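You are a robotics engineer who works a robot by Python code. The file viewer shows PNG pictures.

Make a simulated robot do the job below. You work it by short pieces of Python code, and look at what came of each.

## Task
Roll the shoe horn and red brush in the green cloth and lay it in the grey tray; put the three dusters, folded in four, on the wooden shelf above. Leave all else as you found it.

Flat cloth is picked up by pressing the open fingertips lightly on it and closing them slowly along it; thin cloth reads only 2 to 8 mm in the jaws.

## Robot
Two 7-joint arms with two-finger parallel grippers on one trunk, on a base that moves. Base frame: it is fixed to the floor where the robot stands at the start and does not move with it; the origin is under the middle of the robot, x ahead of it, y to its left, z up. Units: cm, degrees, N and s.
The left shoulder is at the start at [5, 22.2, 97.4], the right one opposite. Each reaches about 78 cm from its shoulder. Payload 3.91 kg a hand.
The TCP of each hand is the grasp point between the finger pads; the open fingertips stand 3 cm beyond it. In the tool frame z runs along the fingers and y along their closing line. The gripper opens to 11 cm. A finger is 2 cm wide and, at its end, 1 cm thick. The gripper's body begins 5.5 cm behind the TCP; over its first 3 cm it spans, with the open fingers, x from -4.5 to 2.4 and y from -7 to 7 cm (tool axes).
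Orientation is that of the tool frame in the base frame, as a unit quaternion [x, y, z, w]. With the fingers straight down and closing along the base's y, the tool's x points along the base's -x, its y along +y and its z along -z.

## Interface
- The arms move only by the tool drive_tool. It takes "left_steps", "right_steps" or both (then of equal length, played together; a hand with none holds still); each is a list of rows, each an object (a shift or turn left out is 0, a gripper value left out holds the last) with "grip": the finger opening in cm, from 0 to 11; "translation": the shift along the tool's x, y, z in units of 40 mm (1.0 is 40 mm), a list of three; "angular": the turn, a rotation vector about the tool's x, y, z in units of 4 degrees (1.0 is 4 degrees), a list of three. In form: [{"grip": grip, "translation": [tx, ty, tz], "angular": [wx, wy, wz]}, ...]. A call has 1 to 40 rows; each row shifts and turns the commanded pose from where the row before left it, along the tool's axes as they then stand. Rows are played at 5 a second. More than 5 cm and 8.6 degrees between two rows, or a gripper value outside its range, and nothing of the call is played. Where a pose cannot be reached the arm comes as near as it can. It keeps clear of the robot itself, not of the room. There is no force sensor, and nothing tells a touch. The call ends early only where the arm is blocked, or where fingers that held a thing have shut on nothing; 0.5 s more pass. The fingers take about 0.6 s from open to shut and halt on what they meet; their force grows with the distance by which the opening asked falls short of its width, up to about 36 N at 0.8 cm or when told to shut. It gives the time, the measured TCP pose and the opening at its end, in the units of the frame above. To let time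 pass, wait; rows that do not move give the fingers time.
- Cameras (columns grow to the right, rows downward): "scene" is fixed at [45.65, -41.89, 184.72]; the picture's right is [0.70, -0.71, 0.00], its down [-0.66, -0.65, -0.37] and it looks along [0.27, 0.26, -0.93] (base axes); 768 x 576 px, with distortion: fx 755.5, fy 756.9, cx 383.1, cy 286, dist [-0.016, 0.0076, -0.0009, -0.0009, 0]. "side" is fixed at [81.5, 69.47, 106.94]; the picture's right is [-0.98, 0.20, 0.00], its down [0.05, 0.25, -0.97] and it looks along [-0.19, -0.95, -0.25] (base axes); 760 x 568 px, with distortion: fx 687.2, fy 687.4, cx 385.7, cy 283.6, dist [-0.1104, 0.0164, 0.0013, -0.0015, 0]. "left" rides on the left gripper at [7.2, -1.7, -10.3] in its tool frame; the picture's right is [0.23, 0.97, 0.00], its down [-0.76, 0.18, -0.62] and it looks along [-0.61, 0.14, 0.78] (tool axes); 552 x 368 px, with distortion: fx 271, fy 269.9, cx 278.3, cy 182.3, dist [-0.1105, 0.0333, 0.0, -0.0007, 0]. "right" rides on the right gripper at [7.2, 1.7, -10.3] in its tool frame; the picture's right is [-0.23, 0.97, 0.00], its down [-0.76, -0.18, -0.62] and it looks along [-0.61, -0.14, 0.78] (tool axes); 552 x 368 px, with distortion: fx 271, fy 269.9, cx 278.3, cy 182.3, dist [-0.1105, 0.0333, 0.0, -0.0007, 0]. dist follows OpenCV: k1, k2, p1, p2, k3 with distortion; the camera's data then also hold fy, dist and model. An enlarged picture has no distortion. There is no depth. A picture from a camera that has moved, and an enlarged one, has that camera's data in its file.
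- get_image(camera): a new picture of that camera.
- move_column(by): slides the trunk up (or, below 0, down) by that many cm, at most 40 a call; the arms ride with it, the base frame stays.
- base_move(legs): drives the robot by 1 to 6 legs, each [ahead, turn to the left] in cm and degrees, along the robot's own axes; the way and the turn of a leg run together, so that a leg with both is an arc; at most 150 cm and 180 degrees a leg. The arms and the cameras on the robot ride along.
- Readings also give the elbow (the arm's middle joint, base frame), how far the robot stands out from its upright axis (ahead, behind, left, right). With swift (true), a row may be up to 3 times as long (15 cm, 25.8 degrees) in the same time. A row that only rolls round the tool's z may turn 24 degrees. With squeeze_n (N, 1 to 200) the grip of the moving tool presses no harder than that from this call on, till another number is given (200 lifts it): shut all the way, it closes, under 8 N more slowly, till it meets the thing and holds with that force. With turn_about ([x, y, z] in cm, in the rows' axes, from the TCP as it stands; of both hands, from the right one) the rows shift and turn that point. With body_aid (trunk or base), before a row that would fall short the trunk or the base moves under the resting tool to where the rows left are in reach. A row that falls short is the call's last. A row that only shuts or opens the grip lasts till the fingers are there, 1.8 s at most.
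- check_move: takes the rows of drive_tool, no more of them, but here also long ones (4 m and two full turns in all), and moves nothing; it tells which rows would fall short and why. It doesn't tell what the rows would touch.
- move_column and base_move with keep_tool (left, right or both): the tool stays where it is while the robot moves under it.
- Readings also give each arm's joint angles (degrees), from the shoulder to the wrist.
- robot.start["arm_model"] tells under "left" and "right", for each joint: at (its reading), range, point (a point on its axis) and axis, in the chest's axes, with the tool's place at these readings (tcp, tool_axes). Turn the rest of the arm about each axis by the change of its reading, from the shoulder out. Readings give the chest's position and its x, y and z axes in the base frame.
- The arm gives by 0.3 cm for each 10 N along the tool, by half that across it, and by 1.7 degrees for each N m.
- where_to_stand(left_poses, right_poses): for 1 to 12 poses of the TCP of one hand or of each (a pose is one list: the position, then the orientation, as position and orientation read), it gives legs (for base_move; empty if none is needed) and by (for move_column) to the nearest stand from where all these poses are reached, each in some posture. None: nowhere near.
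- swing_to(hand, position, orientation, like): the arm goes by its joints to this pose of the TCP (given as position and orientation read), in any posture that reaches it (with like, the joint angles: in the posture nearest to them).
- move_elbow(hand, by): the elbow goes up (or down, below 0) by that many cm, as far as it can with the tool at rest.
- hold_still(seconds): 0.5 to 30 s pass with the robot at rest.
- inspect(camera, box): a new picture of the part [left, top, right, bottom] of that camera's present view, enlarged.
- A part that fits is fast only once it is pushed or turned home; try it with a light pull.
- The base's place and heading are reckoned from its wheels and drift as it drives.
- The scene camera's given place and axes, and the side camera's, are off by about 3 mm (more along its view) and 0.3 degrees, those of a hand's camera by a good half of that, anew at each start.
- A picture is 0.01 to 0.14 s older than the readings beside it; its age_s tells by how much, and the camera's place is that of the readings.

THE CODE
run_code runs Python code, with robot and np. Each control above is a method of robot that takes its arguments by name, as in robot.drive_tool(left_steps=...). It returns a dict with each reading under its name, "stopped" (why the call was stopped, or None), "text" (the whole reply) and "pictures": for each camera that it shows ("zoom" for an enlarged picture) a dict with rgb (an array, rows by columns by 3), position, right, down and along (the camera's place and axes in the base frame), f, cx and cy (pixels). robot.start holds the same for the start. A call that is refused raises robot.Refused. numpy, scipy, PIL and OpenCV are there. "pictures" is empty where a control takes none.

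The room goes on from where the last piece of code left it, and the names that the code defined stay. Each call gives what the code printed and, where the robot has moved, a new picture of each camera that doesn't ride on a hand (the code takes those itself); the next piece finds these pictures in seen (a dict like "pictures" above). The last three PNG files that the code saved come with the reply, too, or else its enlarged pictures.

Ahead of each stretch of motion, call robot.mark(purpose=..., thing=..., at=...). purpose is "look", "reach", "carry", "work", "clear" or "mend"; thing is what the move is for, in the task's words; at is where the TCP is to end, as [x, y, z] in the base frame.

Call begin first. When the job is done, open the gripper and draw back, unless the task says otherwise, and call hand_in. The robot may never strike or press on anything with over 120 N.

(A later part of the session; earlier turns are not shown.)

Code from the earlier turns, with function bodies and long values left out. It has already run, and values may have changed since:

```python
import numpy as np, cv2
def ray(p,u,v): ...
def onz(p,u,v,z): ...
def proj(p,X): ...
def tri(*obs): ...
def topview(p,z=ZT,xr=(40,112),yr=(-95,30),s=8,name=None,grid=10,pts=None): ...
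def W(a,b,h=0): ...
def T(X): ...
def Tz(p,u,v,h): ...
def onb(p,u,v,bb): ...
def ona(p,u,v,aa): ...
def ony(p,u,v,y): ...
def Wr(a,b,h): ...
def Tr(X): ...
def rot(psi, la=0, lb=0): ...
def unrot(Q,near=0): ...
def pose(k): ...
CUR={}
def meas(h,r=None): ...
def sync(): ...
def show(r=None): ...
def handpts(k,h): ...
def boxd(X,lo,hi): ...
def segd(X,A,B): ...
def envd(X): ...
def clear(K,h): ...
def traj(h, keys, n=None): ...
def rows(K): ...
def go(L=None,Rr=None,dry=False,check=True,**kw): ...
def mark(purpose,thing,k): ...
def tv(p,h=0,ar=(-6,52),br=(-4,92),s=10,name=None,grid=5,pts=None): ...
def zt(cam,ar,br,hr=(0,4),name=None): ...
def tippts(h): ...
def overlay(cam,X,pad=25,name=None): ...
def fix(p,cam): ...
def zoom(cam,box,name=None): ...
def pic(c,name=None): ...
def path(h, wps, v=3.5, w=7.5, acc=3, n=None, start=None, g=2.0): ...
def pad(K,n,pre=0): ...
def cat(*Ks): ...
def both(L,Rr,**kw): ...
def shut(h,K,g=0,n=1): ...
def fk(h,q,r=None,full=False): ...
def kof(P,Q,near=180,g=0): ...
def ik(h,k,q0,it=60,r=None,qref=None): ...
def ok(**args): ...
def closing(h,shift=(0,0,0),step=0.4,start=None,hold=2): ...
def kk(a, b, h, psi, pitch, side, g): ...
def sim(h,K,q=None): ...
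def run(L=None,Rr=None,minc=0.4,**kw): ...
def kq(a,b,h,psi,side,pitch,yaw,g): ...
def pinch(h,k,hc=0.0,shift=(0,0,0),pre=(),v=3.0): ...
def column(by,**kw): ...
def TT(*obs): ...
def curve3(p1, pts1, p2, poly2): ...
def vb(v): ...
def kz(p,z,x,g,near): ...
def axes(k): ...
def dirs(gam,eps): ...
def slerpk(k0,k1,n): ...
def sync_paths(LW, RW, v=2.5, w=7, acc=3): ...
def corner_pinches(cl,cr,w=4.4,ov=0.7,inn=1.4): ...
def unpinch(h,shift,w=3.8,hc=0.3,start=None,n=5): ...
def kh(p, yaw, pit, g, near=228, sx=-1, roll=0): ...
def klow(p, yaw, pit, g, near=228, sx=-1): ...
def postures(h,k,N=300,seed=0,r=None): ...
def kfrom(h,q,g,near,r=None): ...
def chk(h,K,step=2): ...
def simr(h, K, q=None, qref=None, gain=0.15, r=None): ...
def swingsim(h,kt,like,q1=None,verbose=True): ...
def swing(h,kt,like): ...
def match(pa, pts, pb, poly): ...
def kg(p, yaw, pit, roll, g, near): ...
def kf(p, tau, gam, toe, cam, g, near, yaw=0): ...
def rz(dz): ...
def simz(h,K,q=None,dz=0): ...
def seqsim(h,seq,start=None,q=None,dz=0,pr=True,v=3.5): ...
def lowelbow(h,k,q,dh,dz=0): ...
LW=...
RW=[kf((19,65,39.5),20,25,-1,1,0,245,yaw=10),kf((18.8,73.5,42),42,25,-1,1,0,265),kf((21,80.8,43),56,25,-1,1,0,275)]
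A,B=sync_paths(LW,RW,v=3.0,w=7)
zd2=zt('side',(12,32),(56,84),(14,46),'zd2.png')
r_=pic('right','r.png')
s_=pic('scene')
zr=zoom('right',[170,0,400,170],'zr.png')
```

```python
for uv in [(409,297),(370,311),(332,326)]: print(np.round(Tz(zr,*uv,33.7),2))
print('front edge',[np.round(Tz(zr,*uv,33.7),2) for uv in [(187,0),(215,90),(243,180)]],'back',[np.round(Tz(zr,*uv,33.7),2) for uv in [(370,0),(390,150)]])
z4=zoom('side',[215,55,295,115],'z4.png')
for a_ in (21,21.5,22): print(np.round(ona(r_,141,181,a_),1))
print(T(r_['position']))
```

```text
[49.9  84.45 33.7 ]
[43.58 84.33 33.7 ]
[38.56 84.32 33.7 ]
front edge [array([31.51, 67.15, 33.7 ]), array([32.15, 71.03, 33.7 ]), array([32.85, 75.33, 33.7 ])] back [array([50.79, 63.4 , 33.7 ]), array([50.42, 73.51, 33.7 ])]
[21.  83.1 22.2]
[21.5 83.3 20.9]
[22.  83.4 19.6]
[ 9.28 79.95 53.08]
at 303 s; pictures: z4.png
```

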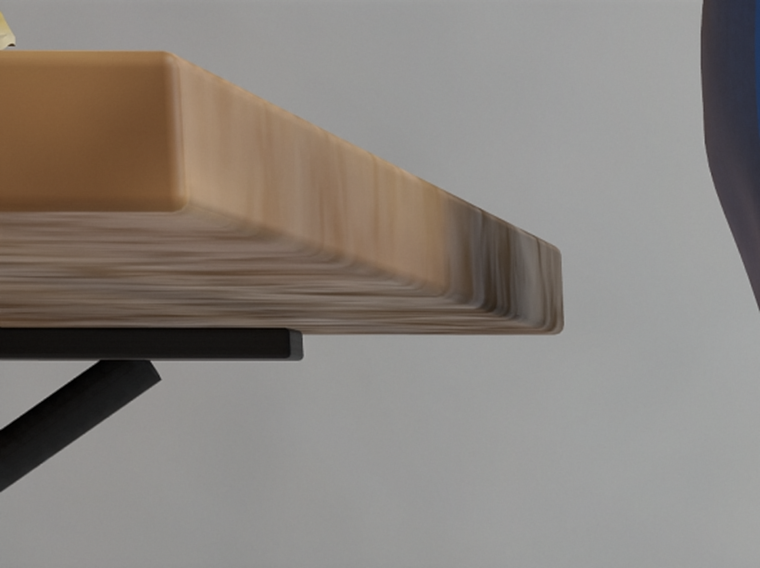

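```python
print(np.round(onb(z4,558,244,84.3),2),np.round(onb(z4,172,53,24.4),2),np.round(onb(z4,295,330,79.5),2))
def envd(X):
    X=np.atleast_2d(X)
    return {'table':boxd(X,(0,0,-2.5),(49,87.5,0)),'shelf':boxd(X,(27.1,24.4,32),(49,84.3,33.7)),'wall':48.6-X[:,0],
      'strut':np.min([np.minimum(segd(X,(48,b,22.8),(34.8,b,31.3)),segd(X,(32,b,31.7),(48,b,31.7)))-0.7 for b in (28,77,80.5)],0),
      'tray':np.min([boxd(X,(35,11.3,0),(35.5,45.7,2.3)),boxd(X,(47,11.3,0),(47.6,45.7,2.3)),boxd(X,(35,11.3,0),(47.6,11.9,2.3)),boxd(X,(35,45.2,0),(47.6,45.8,2.3))],0)}
bl,br=62.85,84.6
LW=[kf((24.5,bl,44),68,26,1,-1,0,275,yaw=4),kf((31,bl,46),74,26,1,-1,0,275,yaw=3),kf((37.3,bl,48.6),79,26,1,-1,0,275,yaw=2)]
RW=[kf((24.5,br,44.1),62,25,-1,1,0,275),kf((31,br,46.1),70,25,-1,1,0,275),kf((37.3,br,48.7),76,25,-1,1,0,275)]
A,B=sync_paths(LW,RW,v=2.0,w=6)
print('spacing',np.round(np.linalg.norm(A[:,:3]-B[:,:3],axis=1),1))
print(np.round(sim('left',A)[::2]));print(np.round(sim('right',B)[::2]))
go(A,B,dry=True)
```

```text
[27.36 84.3  33.89] [27.26 24.4  33.87] [32.31 79.5  32.05]
spacing [21.  21.1 21.3 21.5 21.7 21.8 21.8 21.8 21.8 21.8 21.8 21.8 21.8 21.8]
[[119.  -3. -86.  84.  61. -62.  -8.   0.   2.  20.  49.   4.  49.  52.]
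 [119.  -5. -87.  81.  59. -61.  -9.   0.   2.  21.  49.   5.  50.  52.]
 [118.  -9. -89.  73.  55. -57. -10.   0.   2.  24.  48.   7.  52.  51.]
 [117. -11. -90.  66.  53. -52. -13.   0.   2.  24.  47.   9.  52.  51.]
 [115. -14. -91.  56.  53. -46. -19.   0.   2.  26.  47.  13.  52.  51.]
 [114. -18. -91.  42.  55. -40. -27.   0.   1.  28.  46.  16.  52.  52.]
 [113. -23. -89.  28.  60. -35. -38.   2.   0.  30.  45.  19.  52.  53.]]
[[ 101.   82.  -63.   88.  -69.   72.  -93.    0.  -18.   91.   36.    4.   90.   54.]
 [ 101.   81.  -63.   84.  -68.   71.  -97.    0.  -18.   91.   36.    5.   91.   54.]
 [ 100.   78.  -63.   76.  -67.   69. -104.    0.  -17.   90.   37.    7.   94.   54.]
 [  99.   73.  -62.   70.  -67.   65. -109.    0.  -14.   89.   37.    9.   94.   53.]
 [  99.   67.  -62.   62.  -67.   62. -115.    0.  -11.   88.   37.   12.   94.   53.]
 [ 100.   60.  -61.   51.  -67.   60. -121.    0.   -8.   86.   38.   16.   94.   53.]
 [ 102.   53.  -60.   41.  -67.   61. -127.    0.   -6.   84.   39.   18.   94.   53.]]
left rows 13 max step [2.  2.1] {}
right rows 13 max step [1.9 2.3] {}
hands gap 18.9 0
every row is in reach
at 303 s; pictures: scene, side
```

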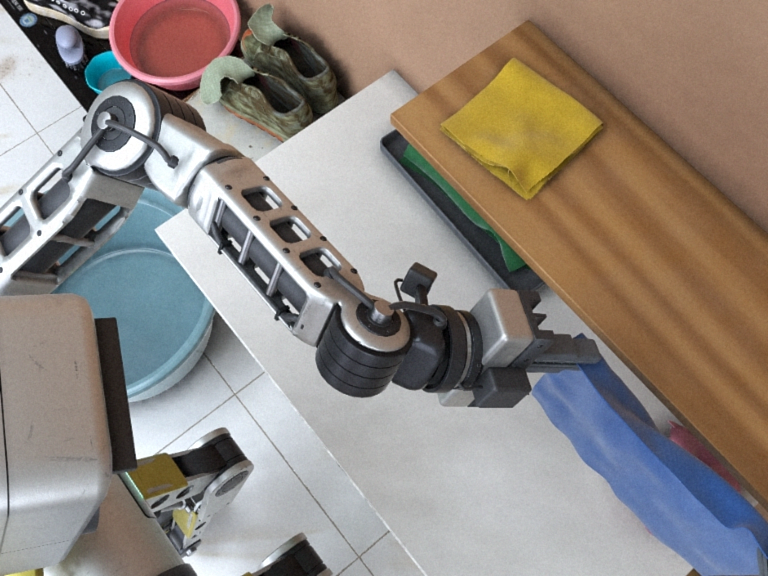

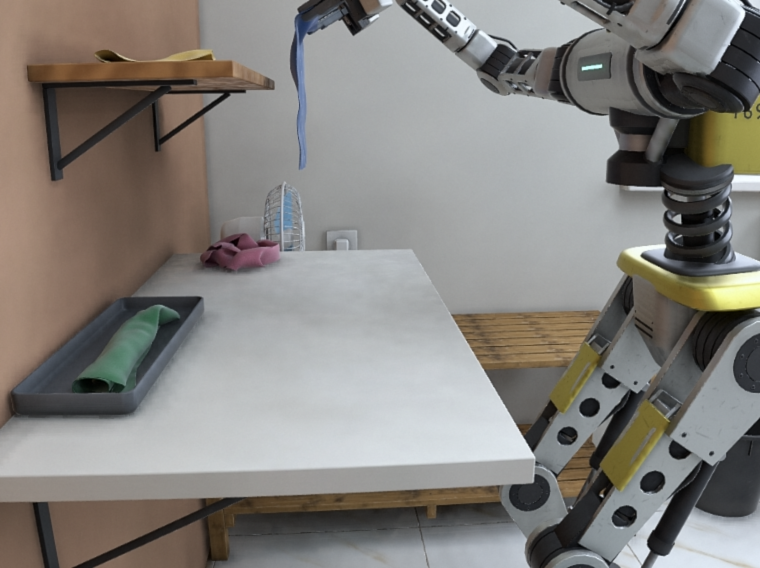

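```python
for tau,yw,aa,hh in [(84,4,37.3,48.6),(84,9,37.3,48.6),(88,3,37.3,48.6),(84,5,36.3,49.6),(86,5,36.8,49.0)]:
    LW=[kf((24.5,bl,44),70,26,1,-1,0,275,yaw=4),kf((31,bl,46),78,26,1,-1,0,275,yaw=4),kf((aa,bl,hh),tau,26,1,-1,0,275,yaw=yw),kf((37.3,bl,44.5),tau,26,1,-1,0,275,yaw=yw),kf((33,bl,40.5),78,26,1,-1,0,275,yaw=2),kf((28.3,bl,35.6),70,26,1,-1,0,275,yaw=0)]
    print(tau,yw);seqsim('left',LW[2:3],None,None);seqsim('left',LW,pr=False)[2][:,1].min()
    S=seqsim('left',LW,pr=False)[2];print('  min j2',S[:,1].min().round(),'j6',S[:,5].max().round(),'j5',S[:,4].min().round(),S[:,4].max().round(),'end',np.round(S[-1,:8]))
```

```text
84 4
[37 63 49] [112 -21 -92  34  51 -31 -30   0   1  30  44  18  52  51] marg 2 minj6 30 dj 11 err 0.0
  min j2 -21.0 j6 -31.0 j5 38.0 61.0 end [108. -12. -95.  71.  40. -55.  -1.   0.]
84 9
[37 63 49] [111 -18 -91  35  57 -26 -38   0   2  28  44  19  50  51] marg 4 minj6 26 dj 11 err 0.0
  min j2 -18.0 j6 -26.0 j5 37.0 61.0 end [107. -12. -94.  71.  39. -56.  -2.   0.]
88 3
[37 63 49] [111 -20 -95  37  41 -31 -20   0   1  29  44  18  52  49] marg 2 minj6 30 dj 11 err 0.0
  min j2 -20.0 j6 -30.0 j5 30.0 61.0 end [108. -12. -95.  71.  39. -55.  -1.   0.]
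84 5
[36 63 50] [113 -19 -91  38  51 -32 -29   0   1  29  45  18  52  52] marg 4 minj6 32 dj 11 err 0.0
  min j2 -19.0 j6 -30.0 j5 37.0 61.0 end [107. -12. -95.  71.  39. -55.  -1.   0.]
86 5
[37 63 49] [112 -19 -93  38  46 -30 -25   0   2  28  45  18  52  50] marg 4 minj6 30 dj 11 err 0.0
  min j2 -19.0 j6 -30.0 j5 36.0 61.0 end [107. -12. -95.  71.  39. -55.  -1.   0.]
at 303 s; pictures: none, as the robot has not moved
```

```python
LW=[kf((24.5,bl,44),70,26,1,-1,0,275,yaw=4),kf((31,bl,46),79,26,1,-1,0,275,yaw=4),kf((37.0,bl,48.6),86,26,1,-1,0,275,yaw=6)]
RW=[kf((24.5,br,44.1),62,25,-1,1,0,275),kf((31,br,46.1),70,25,-1,1,0,275),kf((37.0,br,48.7),76,25,-1,1,0,275)]
A,B=sync_paths(LW,RW,v=2.0,w=6)
mark('work','blue duster',A[-1])
run(A,B);show()
l=pic('left','l.png');zd2=zt('side',(22,42),(58,88),(28,46),'zd2.png');r_=pic('right','r.png')
```

```text
left rows 13 max step [1.9 2.8] {}
right rows 13 max step [1.9 2.3] {}
hands gap 18.9 0
left tip [ 36.99  63.04  48.56 240.05 -73.18 -45.52   0.2 ] j [111.8, -18.9, -94.2, 37.4, 47.9, -28.7, -25.8] elb [ 1.55 28.61 44.5 ]
right tip [ 37.    84.6   48.91 289.82 -69.72  33.66   0.22] j [103.0, 53.4, -61.2, 40.7, -65.6, 60.5, -127.4] elb [-5.7  84.29 39.7 ]
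clock 306.5 stopped None chest [-29.05  39.19  34.47]
at 308 s; pictures: scene, side, l.png, zd2.png, r.png
```

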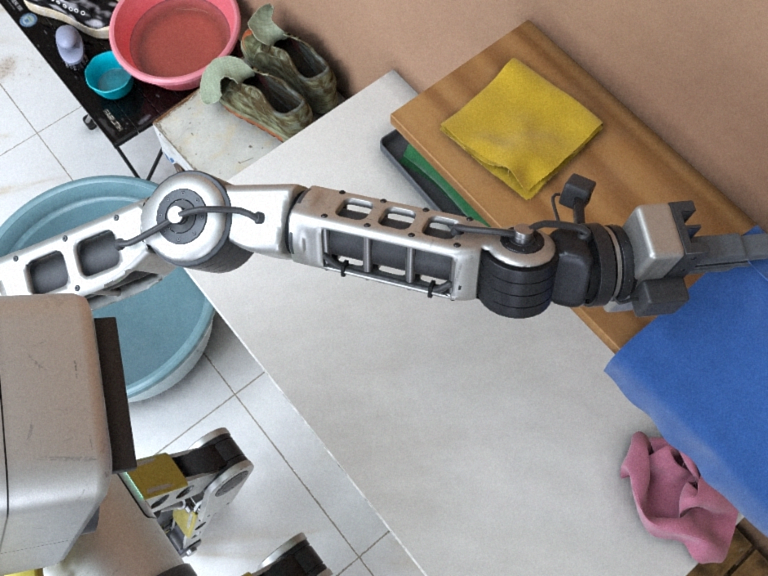

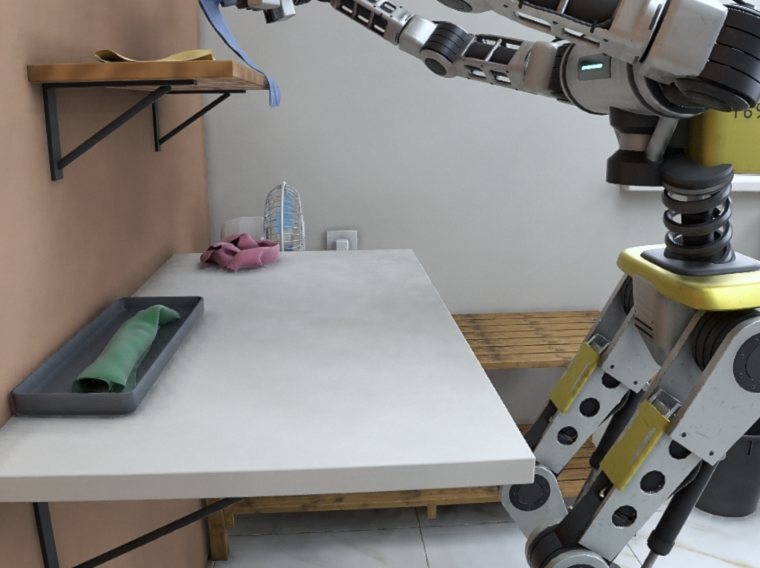

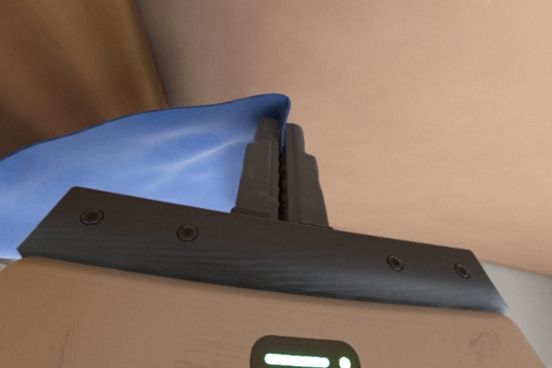

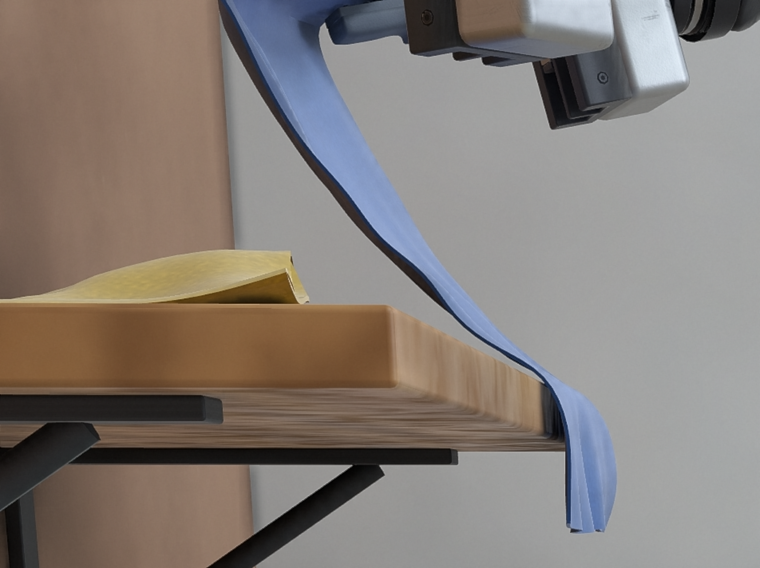

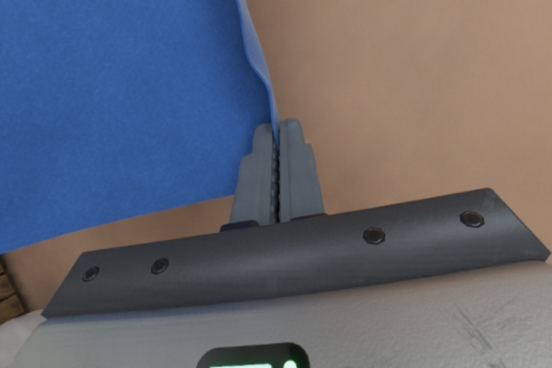

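```python
print(np.round(onb(zd2,570,528,60.7),1),np.round(onb(zd2,603,531,80),1))
LW=[kf((36.2,bl,52.6),88,26,1,-1,0,275,yaw=6)]
RW=[kf((36.2,br,52.7),78,25,-1,1,0,275)]
A,B=sync_paths(LW,RW,v=1.5,w=6,acc=2)
print(np.round(sim('left',A)[-1]),np.round(sim('right',B)[-1]))
run(A,B);show()
zd2=zt('side',(22,42),(58,88),(28,46),'zd2.png');zs2=zoom('scene',[570,330,768,560],'zs2.png')
```

```text
[26.5 60.7 29.1] [26.7 80.  29. ]
[115. -19. -93.  35.  52. -29. -31.   0.   1.  29.  46.  18.  51.  53.] [ 108.   52.  -61.   37.  -67.   63. -127.    0.   -6.   84.   42.   17.   94.   57.]
left rows 5 max step [1.3 0.7] {}
right rows 5 max step [1.3 0.7] {}
hands gap 20.0 0
left tip [ 36.15  62.99  52.55 238.63 -74.49 -46.97   0.2 ] j [115.0, -19.6, -91.8, 35.0, 52.1, -28.9, -31.5] elb [ 0.78 28.9  46.  ]
right tip [ 36.19  84.6   52.96 290.74 -71.48  34.13   0.22] j [108.5, 51.0, -61.0, 36.6, -67.5, 63.2, -127.7] elb [-5.48 83.56 41.7 ]
clock 309.8 stopped None chest [-29.05  39.19  34.47]
at 310 s; pictures: scene, side, zd2.png, zs2.png
```

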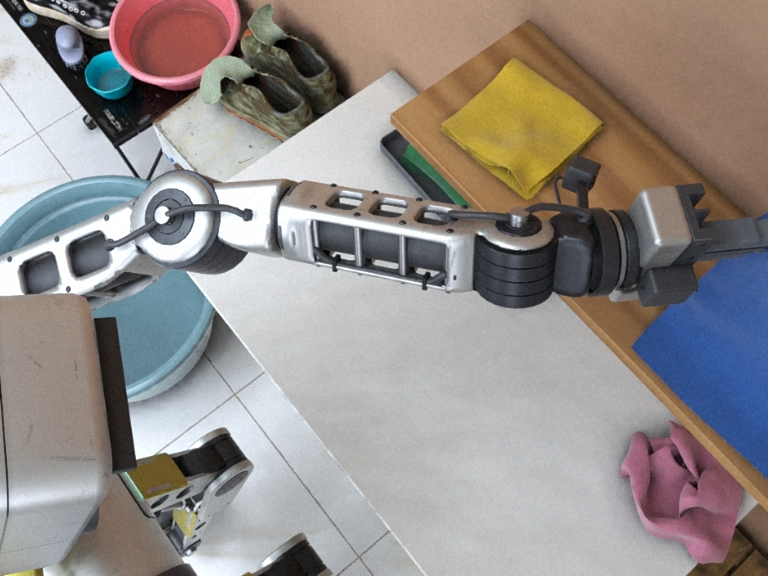

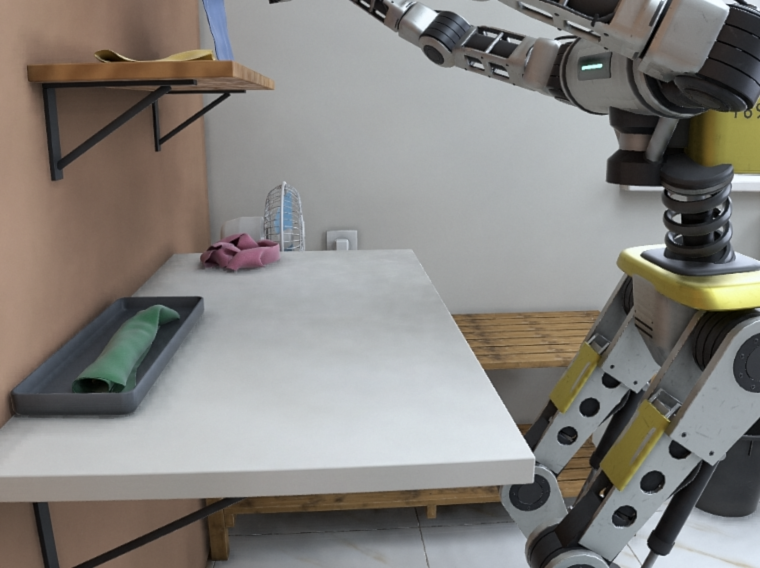

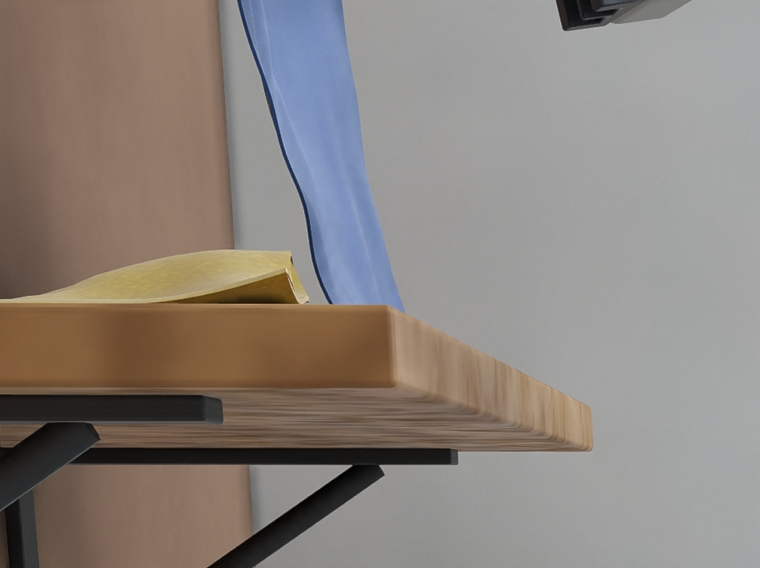

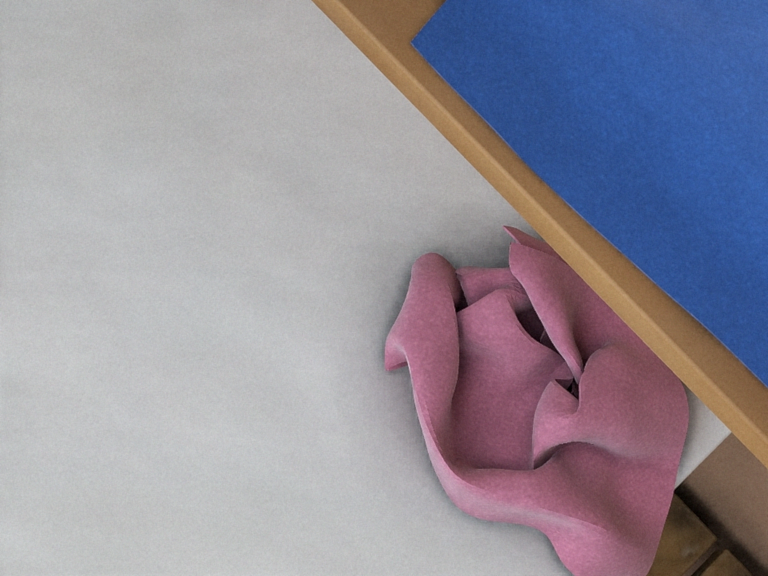

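```python
print(np.round(Tz(zs2,411,42,33.9),2),np.round(Tz(zs2,590,225,33.9),2),np.round(Tz(zs2,768,388,33.9),2),'edge',np.round(Tz(zs2,768,455,33.7),2))
for tau,yw,aa in [(86,10,39.3),(86,14,39.5),(84,12,40),(90,10,39.8)]:
    LW=[kf((38.3,bl,48.5),88,26,1,-1,0,275,yaw=yw-2),kf((aa,bl,44.5),tau,26,1,-1,0,275,yaw=yw),kf((37,bl,41),78,26,1,-1,0,275,yaw=yw-4),kf((31.3,bl,35.6),70,26,1,-1,0,275,yaw=0)]
    S=seqsim('left',LW,pr=False,v=1)[2];print(tau,yw,aa,'  min j2',S[:,1].min().round(),'j4',S[:,3].min().round(),'j6',S[:,5].max().round(),'j5',S[:,4].min().round(),S[:,4].max().round(),'err',S[:,7].max().round(1),'end',np.round(S[-1,:8]))
```

```text
[28.47 61.25 33.9 ] [28.48 70.85 33.9 ] [29.03 79.27 33.9 ] edge [27.22 80.91 33.7 ]
86 10 39.3   min j2 -20.0 j4 32.0 j6 -19.0 j5 41.0 52.0 err 0.0 end [105. -13. -95.  62.  41. -50.  -6.   0.]
86 14 39.5   min j2 -19.0 j4 30.0 j6 -15.0 j5 40.0 65.0 err 0.0 end [105. -13. -94.  62.  40. -50.  -7.   0.]
84 12 40   min j2 -22.0 j4 24.0 j6 -18.0 j5 42.0 71.0 err 0.0 end [107. -13. -96.  62.  42. -49.  -5.   0.]
90 10 39.8   min j2 -20.0 j4 31.0 j6 -17.0 j5 37.0 52.0 err 0.0 end [105. -13. -94.  62.  40. -50.  -6.   0.]
at 310 s; pictures: none, as the robot has not moved
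```

```python
bl=63.0;br=84.95
LW=[kf((38.3,bl,48.5),88,26,1,-1,0,275,yaw=8),kf((39.5,bl,44.2),87,26,1,-1,0,275,yaw=10),kf((38.6,bl,41.3),82,26,1,-1,0,275,yaw=7),kf((35.5,bl+0.1,38.6),74,26,1,-1,0,275,yaw=3),kf((33,bl+0.15,36.8),70,26,1,-1,0,275),kf((31.1,bl+0.15,35.7),68,26,1,-1,0,275)]
RW=[kf((38.5,br,48.5),78,25,-1,1,0,275),kf((39.9,br,44.1),76,25,-1,1,0,275),kf((39,br,41.2),73,25,-1,1,0,275),kf((35.9,br+0.15,38.5),70,25,-1,1,0,275),kf((33.4,br+0.25,36.7),68,25,-1,1,0,275),kf((31.4,br+0.25,35.6),66,25,-1,1,0,275)]
A,B=sync_paths(LW,RW,v=1.7,w=6,acc=3)
print(np.round(sim('left',A)[-1]),np.round(sim('right',B)[-1]))
mark('work','blue duster',A[-1])
run(A,B,minc=0.3);show()
zd2=zt('side',(24,46),(58,88),(30,42),'zd2.png');l=pic('left','l.png');r_=pic('right','r.png')
```

```text
[105. -14. -93.  61.  43. -51.  -9.   0.   3.  26.  42.  13.  54.  43.] [  84.   73.  -61.   68.  -60.   53. -120.    0.  -14.   89.   34.   13.   95.   44.]
left rows 16 max step [1.7 3.9] {'shelf': (0.9, 16)}
right rows 16 max step [1.7 1.7] {'shelf': (1.2, 16), 'strut': (4.4, 15)}
hands gap 19.3 14
left tip [ 31.16  63.28  35.68 252.13 -62.19 -32.75   0.2 ] j [105.5, -14.5, -93.3, 60.1, 43.8, -50.4, -9.1] elb [ 3.31 26.4  41.9 ]
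right tip [ 31.45  85.18  35.75 286.52 -61.27  30.83   0.22] j [82.6, 72.5, -59.9, 68.5, -61.1, 53.2, -120.0] elb [-13.58  89.31  34.  ]
clock 313.9 stopped None chest [-29.05  39.18  34.39]
at 314 s; pictures: scene, side, zd2.png, l.png, r.png
```

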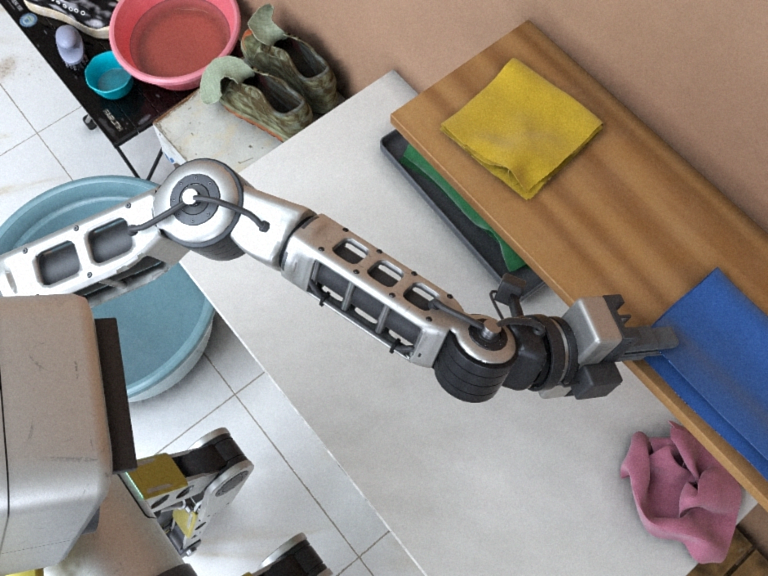

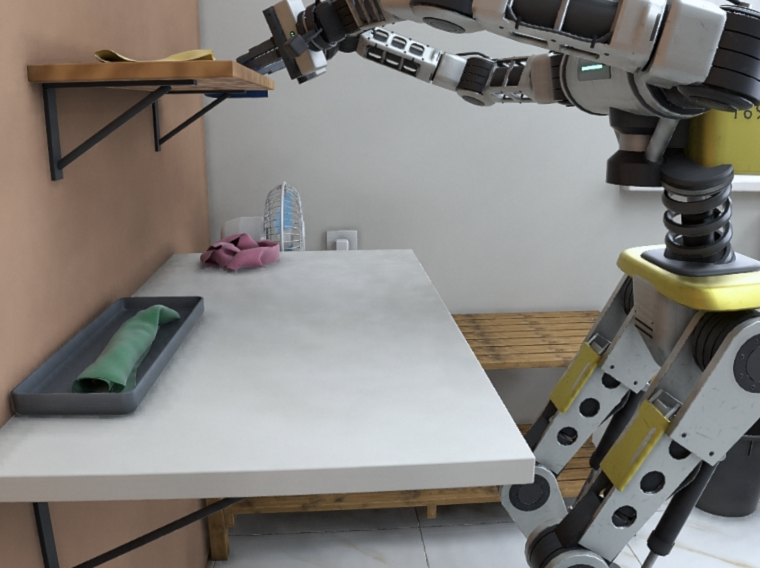

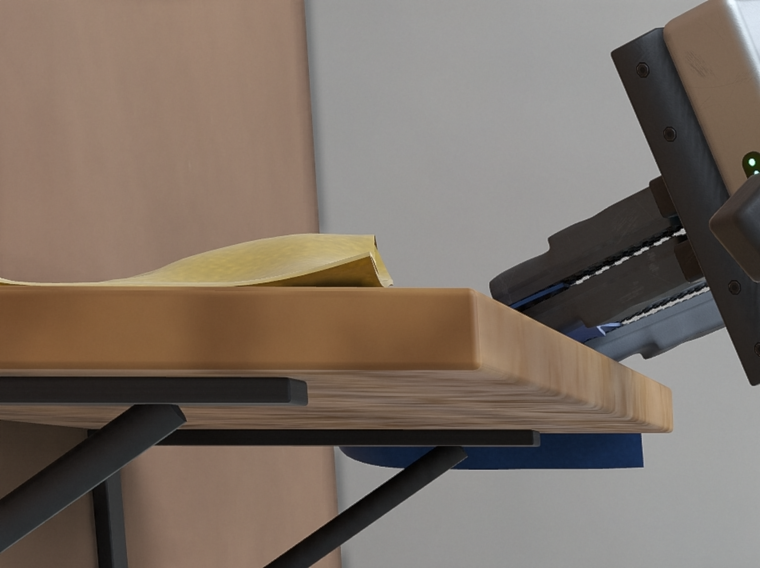

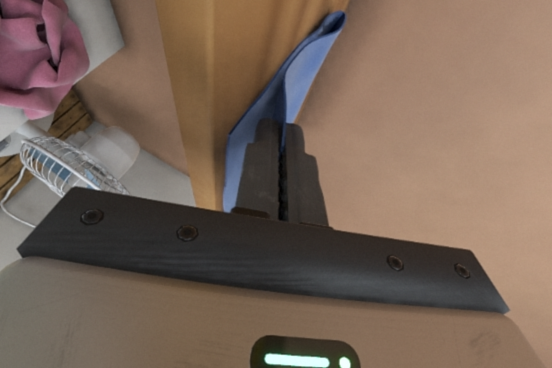

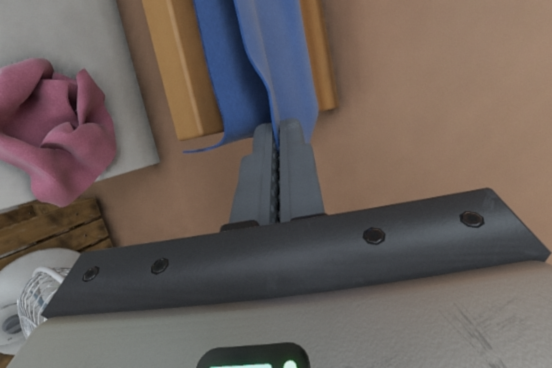

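```python
zs2=zoom('scene',[600,250,768,490],'zs2.png');zr=zoom('right',[150,20,370,180],'zr.png')
tv(zs2,34.2,(24,46),(56,82),28,'tv.png',grid=2)
```

```text
at 314 s; pictures: zs2.png, zr.png, tv.png
```

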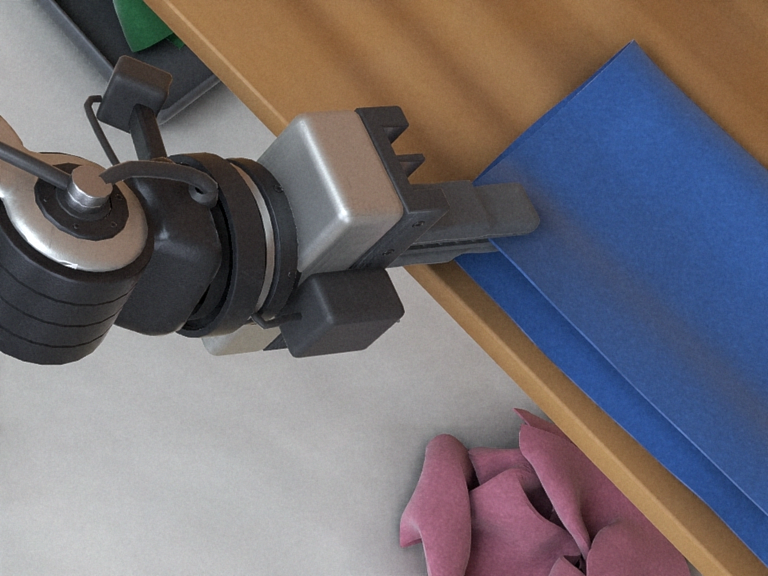

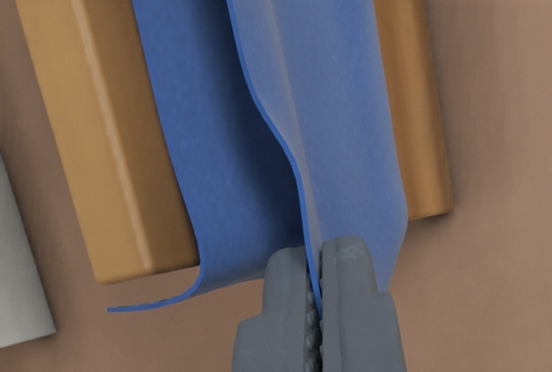

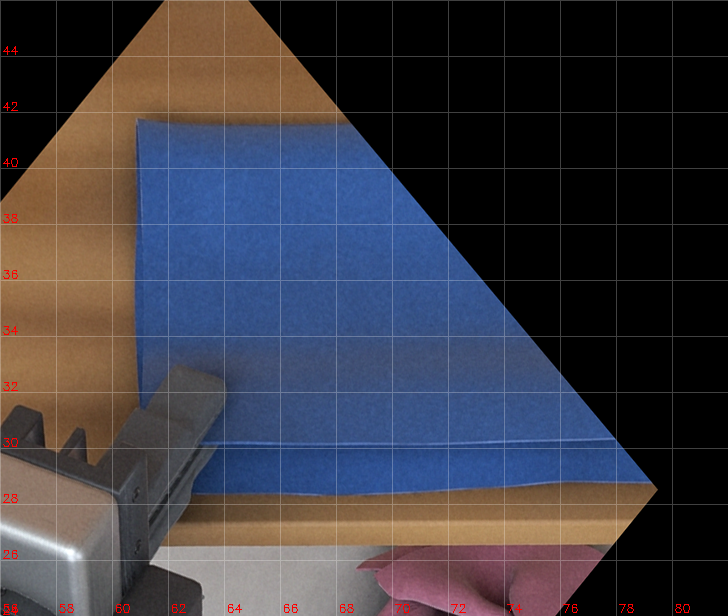

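```python
def opened(k,g):
    # open with the lower finger at rest
    k=np.array(k,float);y=axes(k)[1];y=y*np.sign(y[2]);e=k.copy();e[:3]+=y*(g-0.2)/2;e[6]=g;return e
def back(k,d,dh=0):
    k=np.array(k,float);z=axes(k)[2].copy();z[2]=0;z/=np.linalg.norm(z);e=k.copy();e[:3]+=-z*d+[0,0,dh];return e
oL=opened(CUR['left'],1.8);oR=opened(CUR['right'],1.8)
A0=pad(np.linspace(CUR['left'],oL,4),5);B0=pad(np.linspace(CUR['right'],oR,4),5)
kw_=kg((10.5,42,20),48,30,-178,4,300)
A1=path('left',[tuple(back(oL,3.2,0.2))+(1.0,),tuple(back(oL,7,0.6))+(2.0,),kg((17,51,31),35,30,-125,3,280),kw_],start=oL,v=3.2,w=7)
kin=klow((26.0,83.7,31.2),-3,4,4.8,near=275)
B1=path('right',[tuple(back(oR,3.2,0.2))+(1.0,),tuple(back(oR,5.6,0.0))[:6]+(2.6,1.2),kin],start=oR,v=1.2,w=5,n=len(A1)-1)
print(len(A1),len(B1));n=max(len(A1),len(B1))-1
A=cat(A0,pad(A1,n));B=cat(B0,pad(B1,n))
print(np.round(sim('left',A)[::3]));S=sim('right',B);print(np.round(S[::3]))
seqsim('right',[klow((34.9,83.4,31.2),-3,4,4.8,near=275),klow((35,86,31.6),-3,4,4.4,near=275),kh((35,86,34),-3,4,0,near=275),kg((35,76,46),-3,10,-115,0,290),kg((35,58,58),-5,15,-135,0,310),kg((36,46.5,45),-5,15,-125,0,310),kg((35,56.5,36),-5,15,-90,0,270)],B[-1],S[-1,:7])
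go(A,B,dry=True)
```

```text
20 20
[[106. -14. -93.  61.  44. -51.  -9.   0.   3.  26.  42.  13.  54.  43.]
 [106. -15. -93.  59.  45. -50. -11.   0.   3.  26.  42.  13.  54.  44.]
 [106. -14. -93.  59.  45. -50. -10.   0.   3.  26.  42.  13.  53.  44.]
 [107. -11. -93.  67.  43. -54.  -7.   0.   4.  25.  43.  11.  53.  44.]
 [110.  -4. -92.  84.  42. -62.   0.   0.   4.  21.  44.   7.  50.  44.]
 [105.   9. -87. 107.  46. -69.  14.   0.   5.  14.  42.   2.  43.  43.]
 [ 96.  21. -84. 123.  45. -70.  30.   0.   4.   8.  38.  -0.  36.  40.]
 [ 82.  34. -82. 135.  37. -66.  48.   0.   2.   2.  31.  -2.  31.  34.]
 [ 72.  40. -81. 138.  30. -60.  57.   0.  -1.  -1.  27.  -2.  28.  31.]]
[[  83.   72.  -60.   68.  -61.   54. -120.    0.  -14.   89.   34.   13.   95.   44.]
 [  84.   71.  -60.   67.  -62.   55. -119.    0.  -13.   89.   34.   14.   95.   44.]
 [  84.   71.  -60.   67.  -62.   55. -119.    0.  -13.   89.   34.   13.   95.   44.]
 [  83.   75.  -59.   69.  -60.   55. -120.    0.  -15.   90.   34.   12.   95.   45.]
 [  81.   80.  -59.   73.  -57.   56. -121.    0.  -17.   90.   34.    9.   97.   45.]
 [  80.   83.  -59.   77.  -56.   52. -121.    0.  -19.   91.   34.    8.   96.   44.]
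 [  76.   88.  -62.   88.  -60.   38. -116.    0.  -21.   91.   35.    6.   94.   42.]
 [  71.   93.  -65.  103.  -93.   16.  -82.    0.  -24.   91.   35.    5.   88.   38.]
 [  77.   93.  -77.  110. -160.   15.  -18.    0.  -24.   91.   35.    4.   85.   35.]]
[35 83 34] [  81   76  -78   91 -149   14  -33    0  -15   90   33   13   85   35] marg 3 minj6 13 dj 6 err 0.0
[35 86 34] [  88   77  -86   87 -138    9  -43    0  -15   90   34   13   87   35] marg 14 minj6 9 dj 6 err 0.0
[35 86 34] [  89   77  -86   87 -137    9  -44    0  -16   90   34   13   87   36] marg 26 minj6 9 dj 0 err 0.0
[35 76 46] [ 114   66  -92   92 -121   38  -76    0  -12   88   40   13   77   50] marg 27 minj6 9 dj 7 err 0.0
[35 58 58] [ 128   36  -90   78 -113   59  -90    0   -4   78   50   14   60   64] marg 42 minj6 38 dj 4 err 0.0
[36 46 45] [ 116   27  -95   90 -135   62  -51    0    1   73   46   15   48   51] marg 28 minj6 59 dj 8 err 0.0
[35 56 36] [ 101   47  -90  105 -149   57  -17    0   -3   82   39   14   58   42] marg 15 minj6 57 dj 7 err 0.0
left rows 24 max step [3.4 8.2] {'shelf': (0.8, 2)}
right rows 24 max step [1.2 4.8] {'shelf': (1.1, 6), 'strut': (4.4, 5)}
hands gap 19.4 3
every row is in reach
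at 314 s; pictures: scene, side
```

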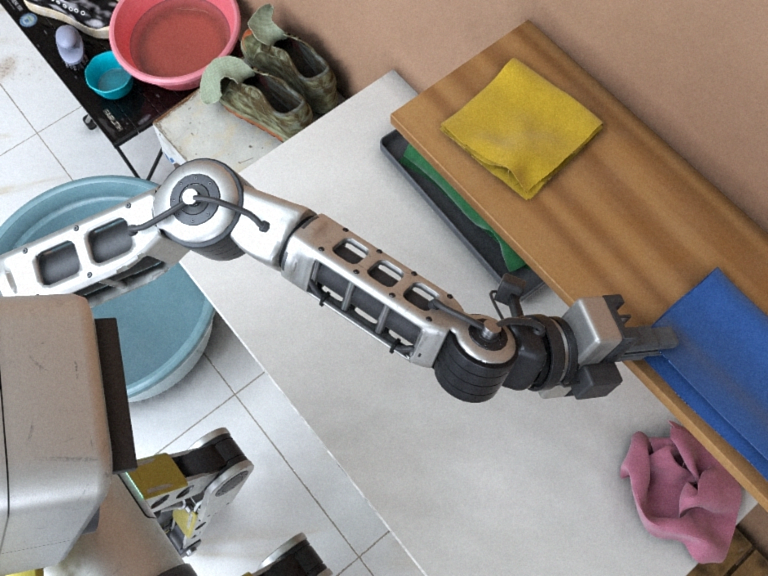

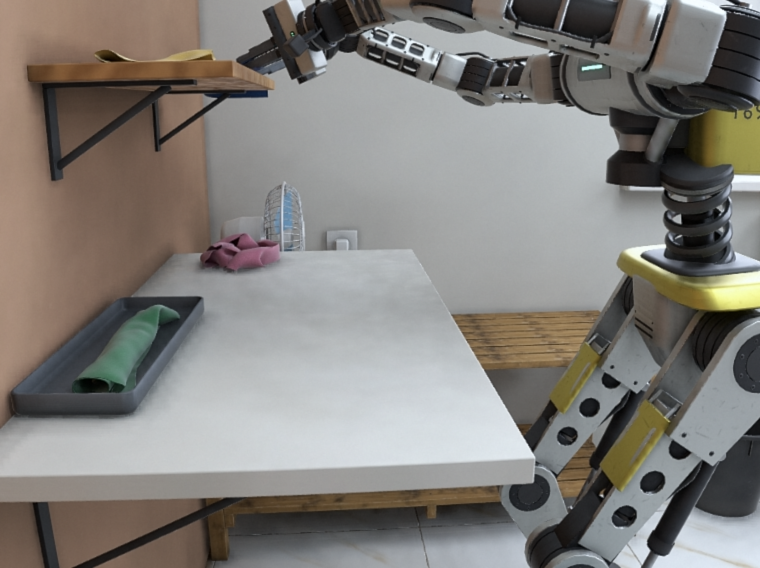

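```python
kin=klow((26.0,83.9,30.4),-4,12,4.8,near=275)
B1=path('right',[tuple(back(oR,3.2,0.2))+(1.0,),tuple(back(oR,5.8,-0.2))[:6]+(2.6,1.2),kin],start=oR,v=1.2,w=5,n=len(A1)-1)
n=max(len(A1),len(B1))-1
A=cat(A0,pad(A1,n));B=cat(B0,pad(B1,n))
S=sim('right',B);print(np.round(S[-1]))
seqsim('right',[klow((34.9,83.4,30.2),-4,12,4.8,near=275),klow((35,86,31.0),-4,12,4.4,near=275),kh((35,86,34),-4,12,0,near=275)],B[-1],S[-1,:7])
mark('clear','blue duster',kw_)
run(A,B,minc=0.3);show()
zd2=zt('side',(24,46),(58,88),(28,40),'zd2.png');zs2=zoom('scene',[600,250,768,490],'zs2.png');r_=pic('right','r.png')
```

```text
[  72.   92.  -67.  108. -123.   20.  -54.    0.  -23.   91.   35.    5.   85.   37.]
[35 83 33] [  76   74  -67   88 -118   23  -66    0  -14   90   33   14   85   37] marg 36 minj6 20 dj 6 err 0.0
[35 86 33] [  78   74  -68   84 -106   22  -79    0  -14   90   33   14   87   38] marg 45 minj6 22 dj 6 err 0.0
[35 86 34] [  78   75  -68   85 -105   23  -79    0  -15   90   33   14   88   39] marg 58 minj6 22 dj 0 err 0.0
left rows 24 max step [3.4 8.2] {'shelf': (0.8, 2)}
right rows 24 max step [1.1 4.1] {'shelf': (1.1, 6), 'strut': (4.4, 5)}
hands gap 19.4 3
left tip [ 10.53  42.07  19.97 309.82 -40.25 -44.7    4.  ] j [72.8, 40.5, -82.2, 138.3, 29.9, -59.5, 57.2] elb [-1.   -0.79 27.6 ]
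right tip [ 26.57  83.81  32.94 274.   -77.91   5.66   4.62] j [71.4, 91.7, -66.0, 107.5, -122.3, 20.5, -54.6] elb [-23.02  91.19  34.9 ]
clock 319.4 stopped None chest [-29.05  39.19  34.45]
at 319 s; pictures: scene, side, zd2.png, zs2.png, r.png
```

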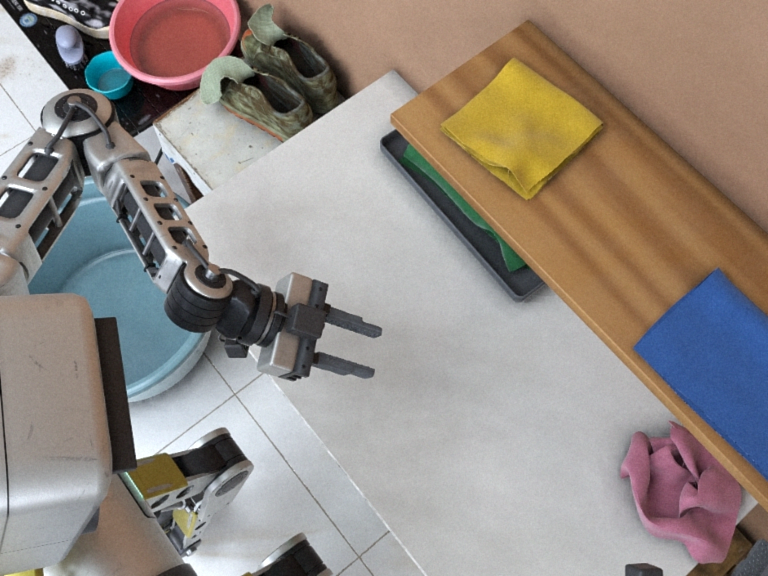

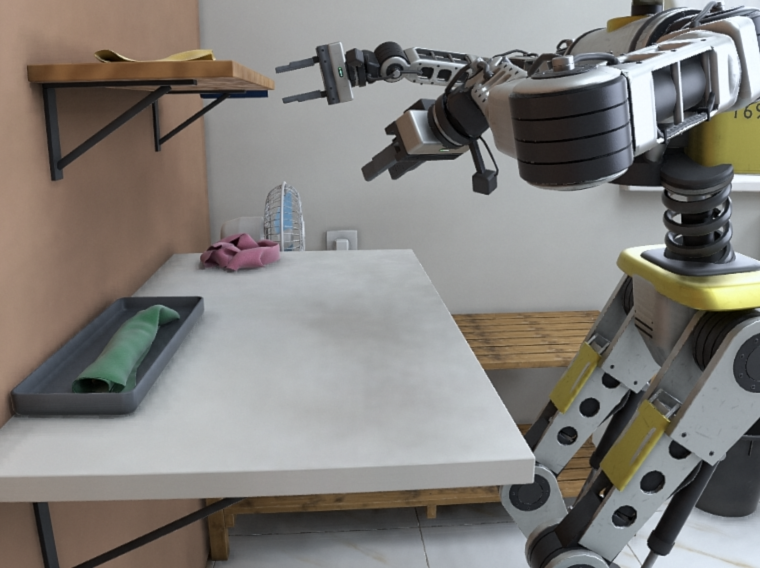

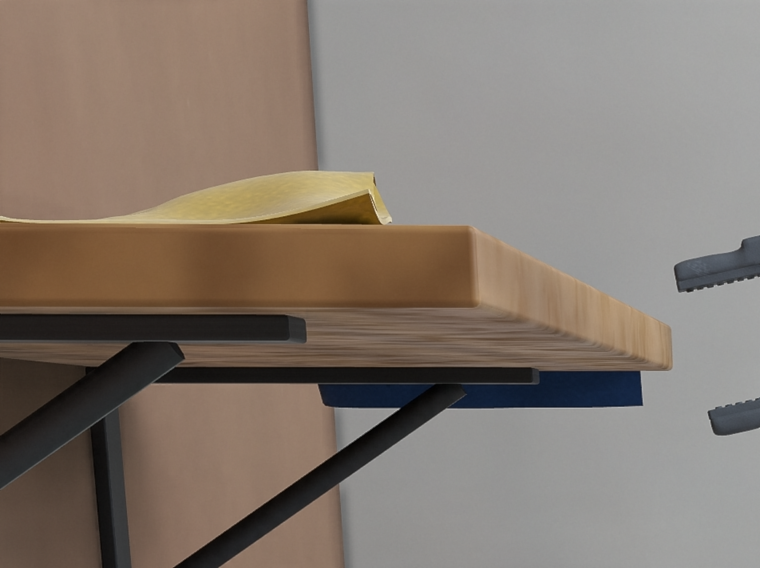

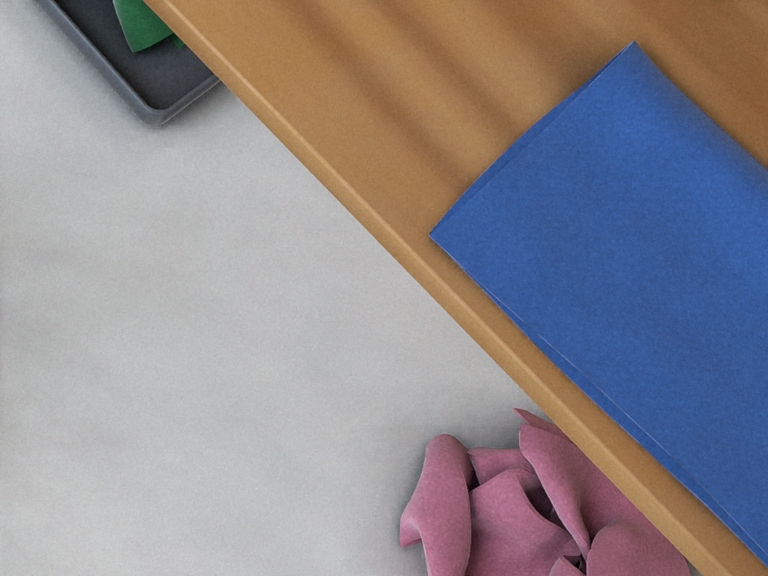

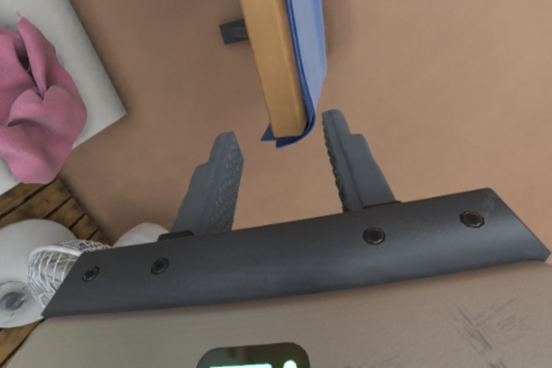

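```python
zr=zoom('right',[200,0,360,170],'zr.png');print(T(zr['position']))
z4=zoom('side',[190,60,310,120],'z4.png')
```

```text
[13.26 77.63 37.43]
at 319 s; pictures: zr.png, z4.png
```

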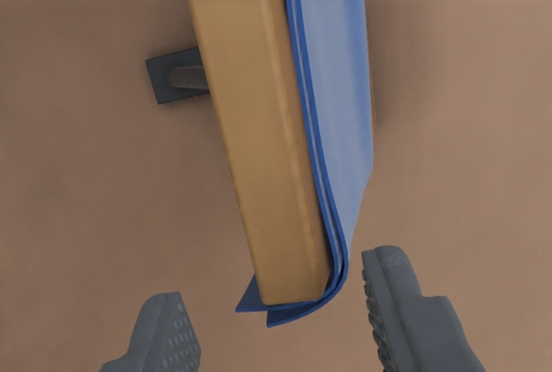

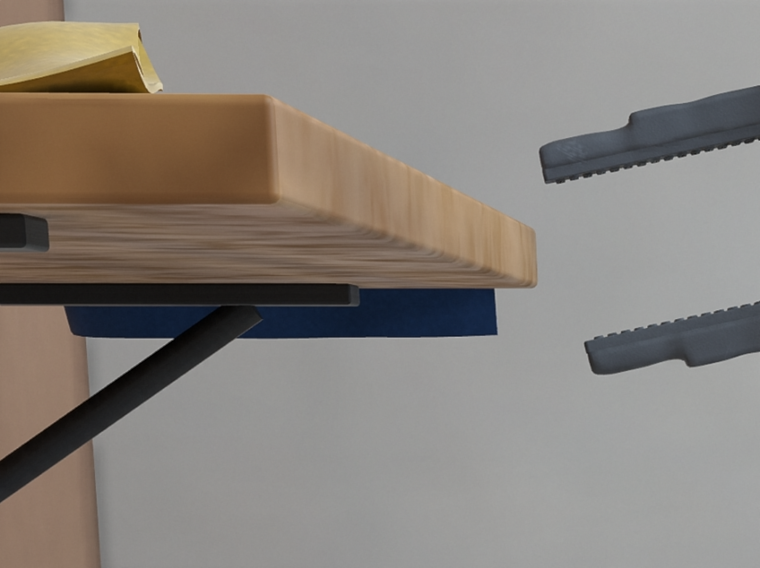

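```python
print('bracket',np.round(ona(zr,146,60,48.6),1),np.round(ona(zr,158,104,48.6),1))
print('shelf corner low',np.round(ona(zr,263,305,27.2),2),'top',np.round(ona(zr,322,300,27.3),2))
print('flap1',TT((zr,236,311),(z4,497,334)),'flap2',np.round(ona(zr,267,326,28.8),2),np.round(ona(zr,267,326,29.3),2))
print('bends',np.round(ona(zr,335,285,28.8),2),np.round(ona(zr,348,270,28.8),2))
print('flap back',np.round(onb(z4,72,334,85.2),2),'lower tip',np.round(onb(z4,586,342,82.8),2))
```

```text
bracket [48.6 78.1 21.6] [48.6 80.4 21.5]
shelf corner low [27.2  84.24 32.5 ] top [27.3  84.32 34.2 ]
flap1 (array([28.73, 85.11, 30.86]), [0.14, 0.14]) flap2 [28.8  85.76 31.89] [29.3  86.03 31.72]
bends [28.8  84.59 34.34] [28.8  84.16 34.79]
flap back [41.54 85.2  30.72] lower tip [25.83 82.8  30.47]
at 319 s; pictures: none, as the robot has not moved
```

```python
hook=[klow((28.5,83.7,30.35),-4,12,5.2,near=275)+(1.6,),klow((33.9,83.5,30.3),-4,12,5.2,near=275)+(2.2,),klow((34.7,85.3,30.4),-4,12,5.2,near=275)+(1.2,),klow((34.75,86.05,31.5),-4,12,4.4,near=275)+(0.9,),klow((34.75,86.1,33.7),-4,12,2.2,near=275)+(0.8,)]
K=path('right',hook,v=2,acc=2,g=1.2)
print(np.round(K,1)[::2]);
mark('reach','blue duster',K[-1])
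run(None,pad(K,len(K)),minc=0.1);show()
r_=pic('right');zr=zoom('right',[190,20,370,190],'zr.png');z4=zoom('side',[190,50,310,120],'z4.png')
```

```text
[[ 26.5  83.9  32.7 274.  -77.8   5.4   4.8]
 [ 27.9  83.7  32.9 274.  -77.8   5.4   5.1]
 [ 32.2  83.5  32.9 274.  -77.8   5.4   5.2]
 [ 35.   84.1  32.9 274.  -77.8   5.4   5.2]
 [ 35.2  86.   33.6 274.  -77.8   5.4   4.5]
 [ 35.   86.1  34.6 274.  -77.8   5.4   2.6]]
right rows 12 max step [2.5 0. ] {'shelf': (0.8, 9), 'strut': (1.7, 5)}
left tip [ 10.56  42.06  19.98 309.82 -40.3  -44.59   4.  ] j [73.0, 40.4, -82.1, 138.3, 30.1, -59.6, 57.1] elb [-1.   -0.79 27.6 ]
right tip [ 35.05  86.04  34.98 273.99 -78.17   5.33   2.31] j [81.4, 75.0, -69.6, 84.4, -104.8, 23.9, -78.8] elb [-14.64  89.73  33.6 ]
clock 322.2 stopped None chest [-29.05  39.18  34.38]
at 322 s; pictures: scene, side, zr.png, z4.png
```

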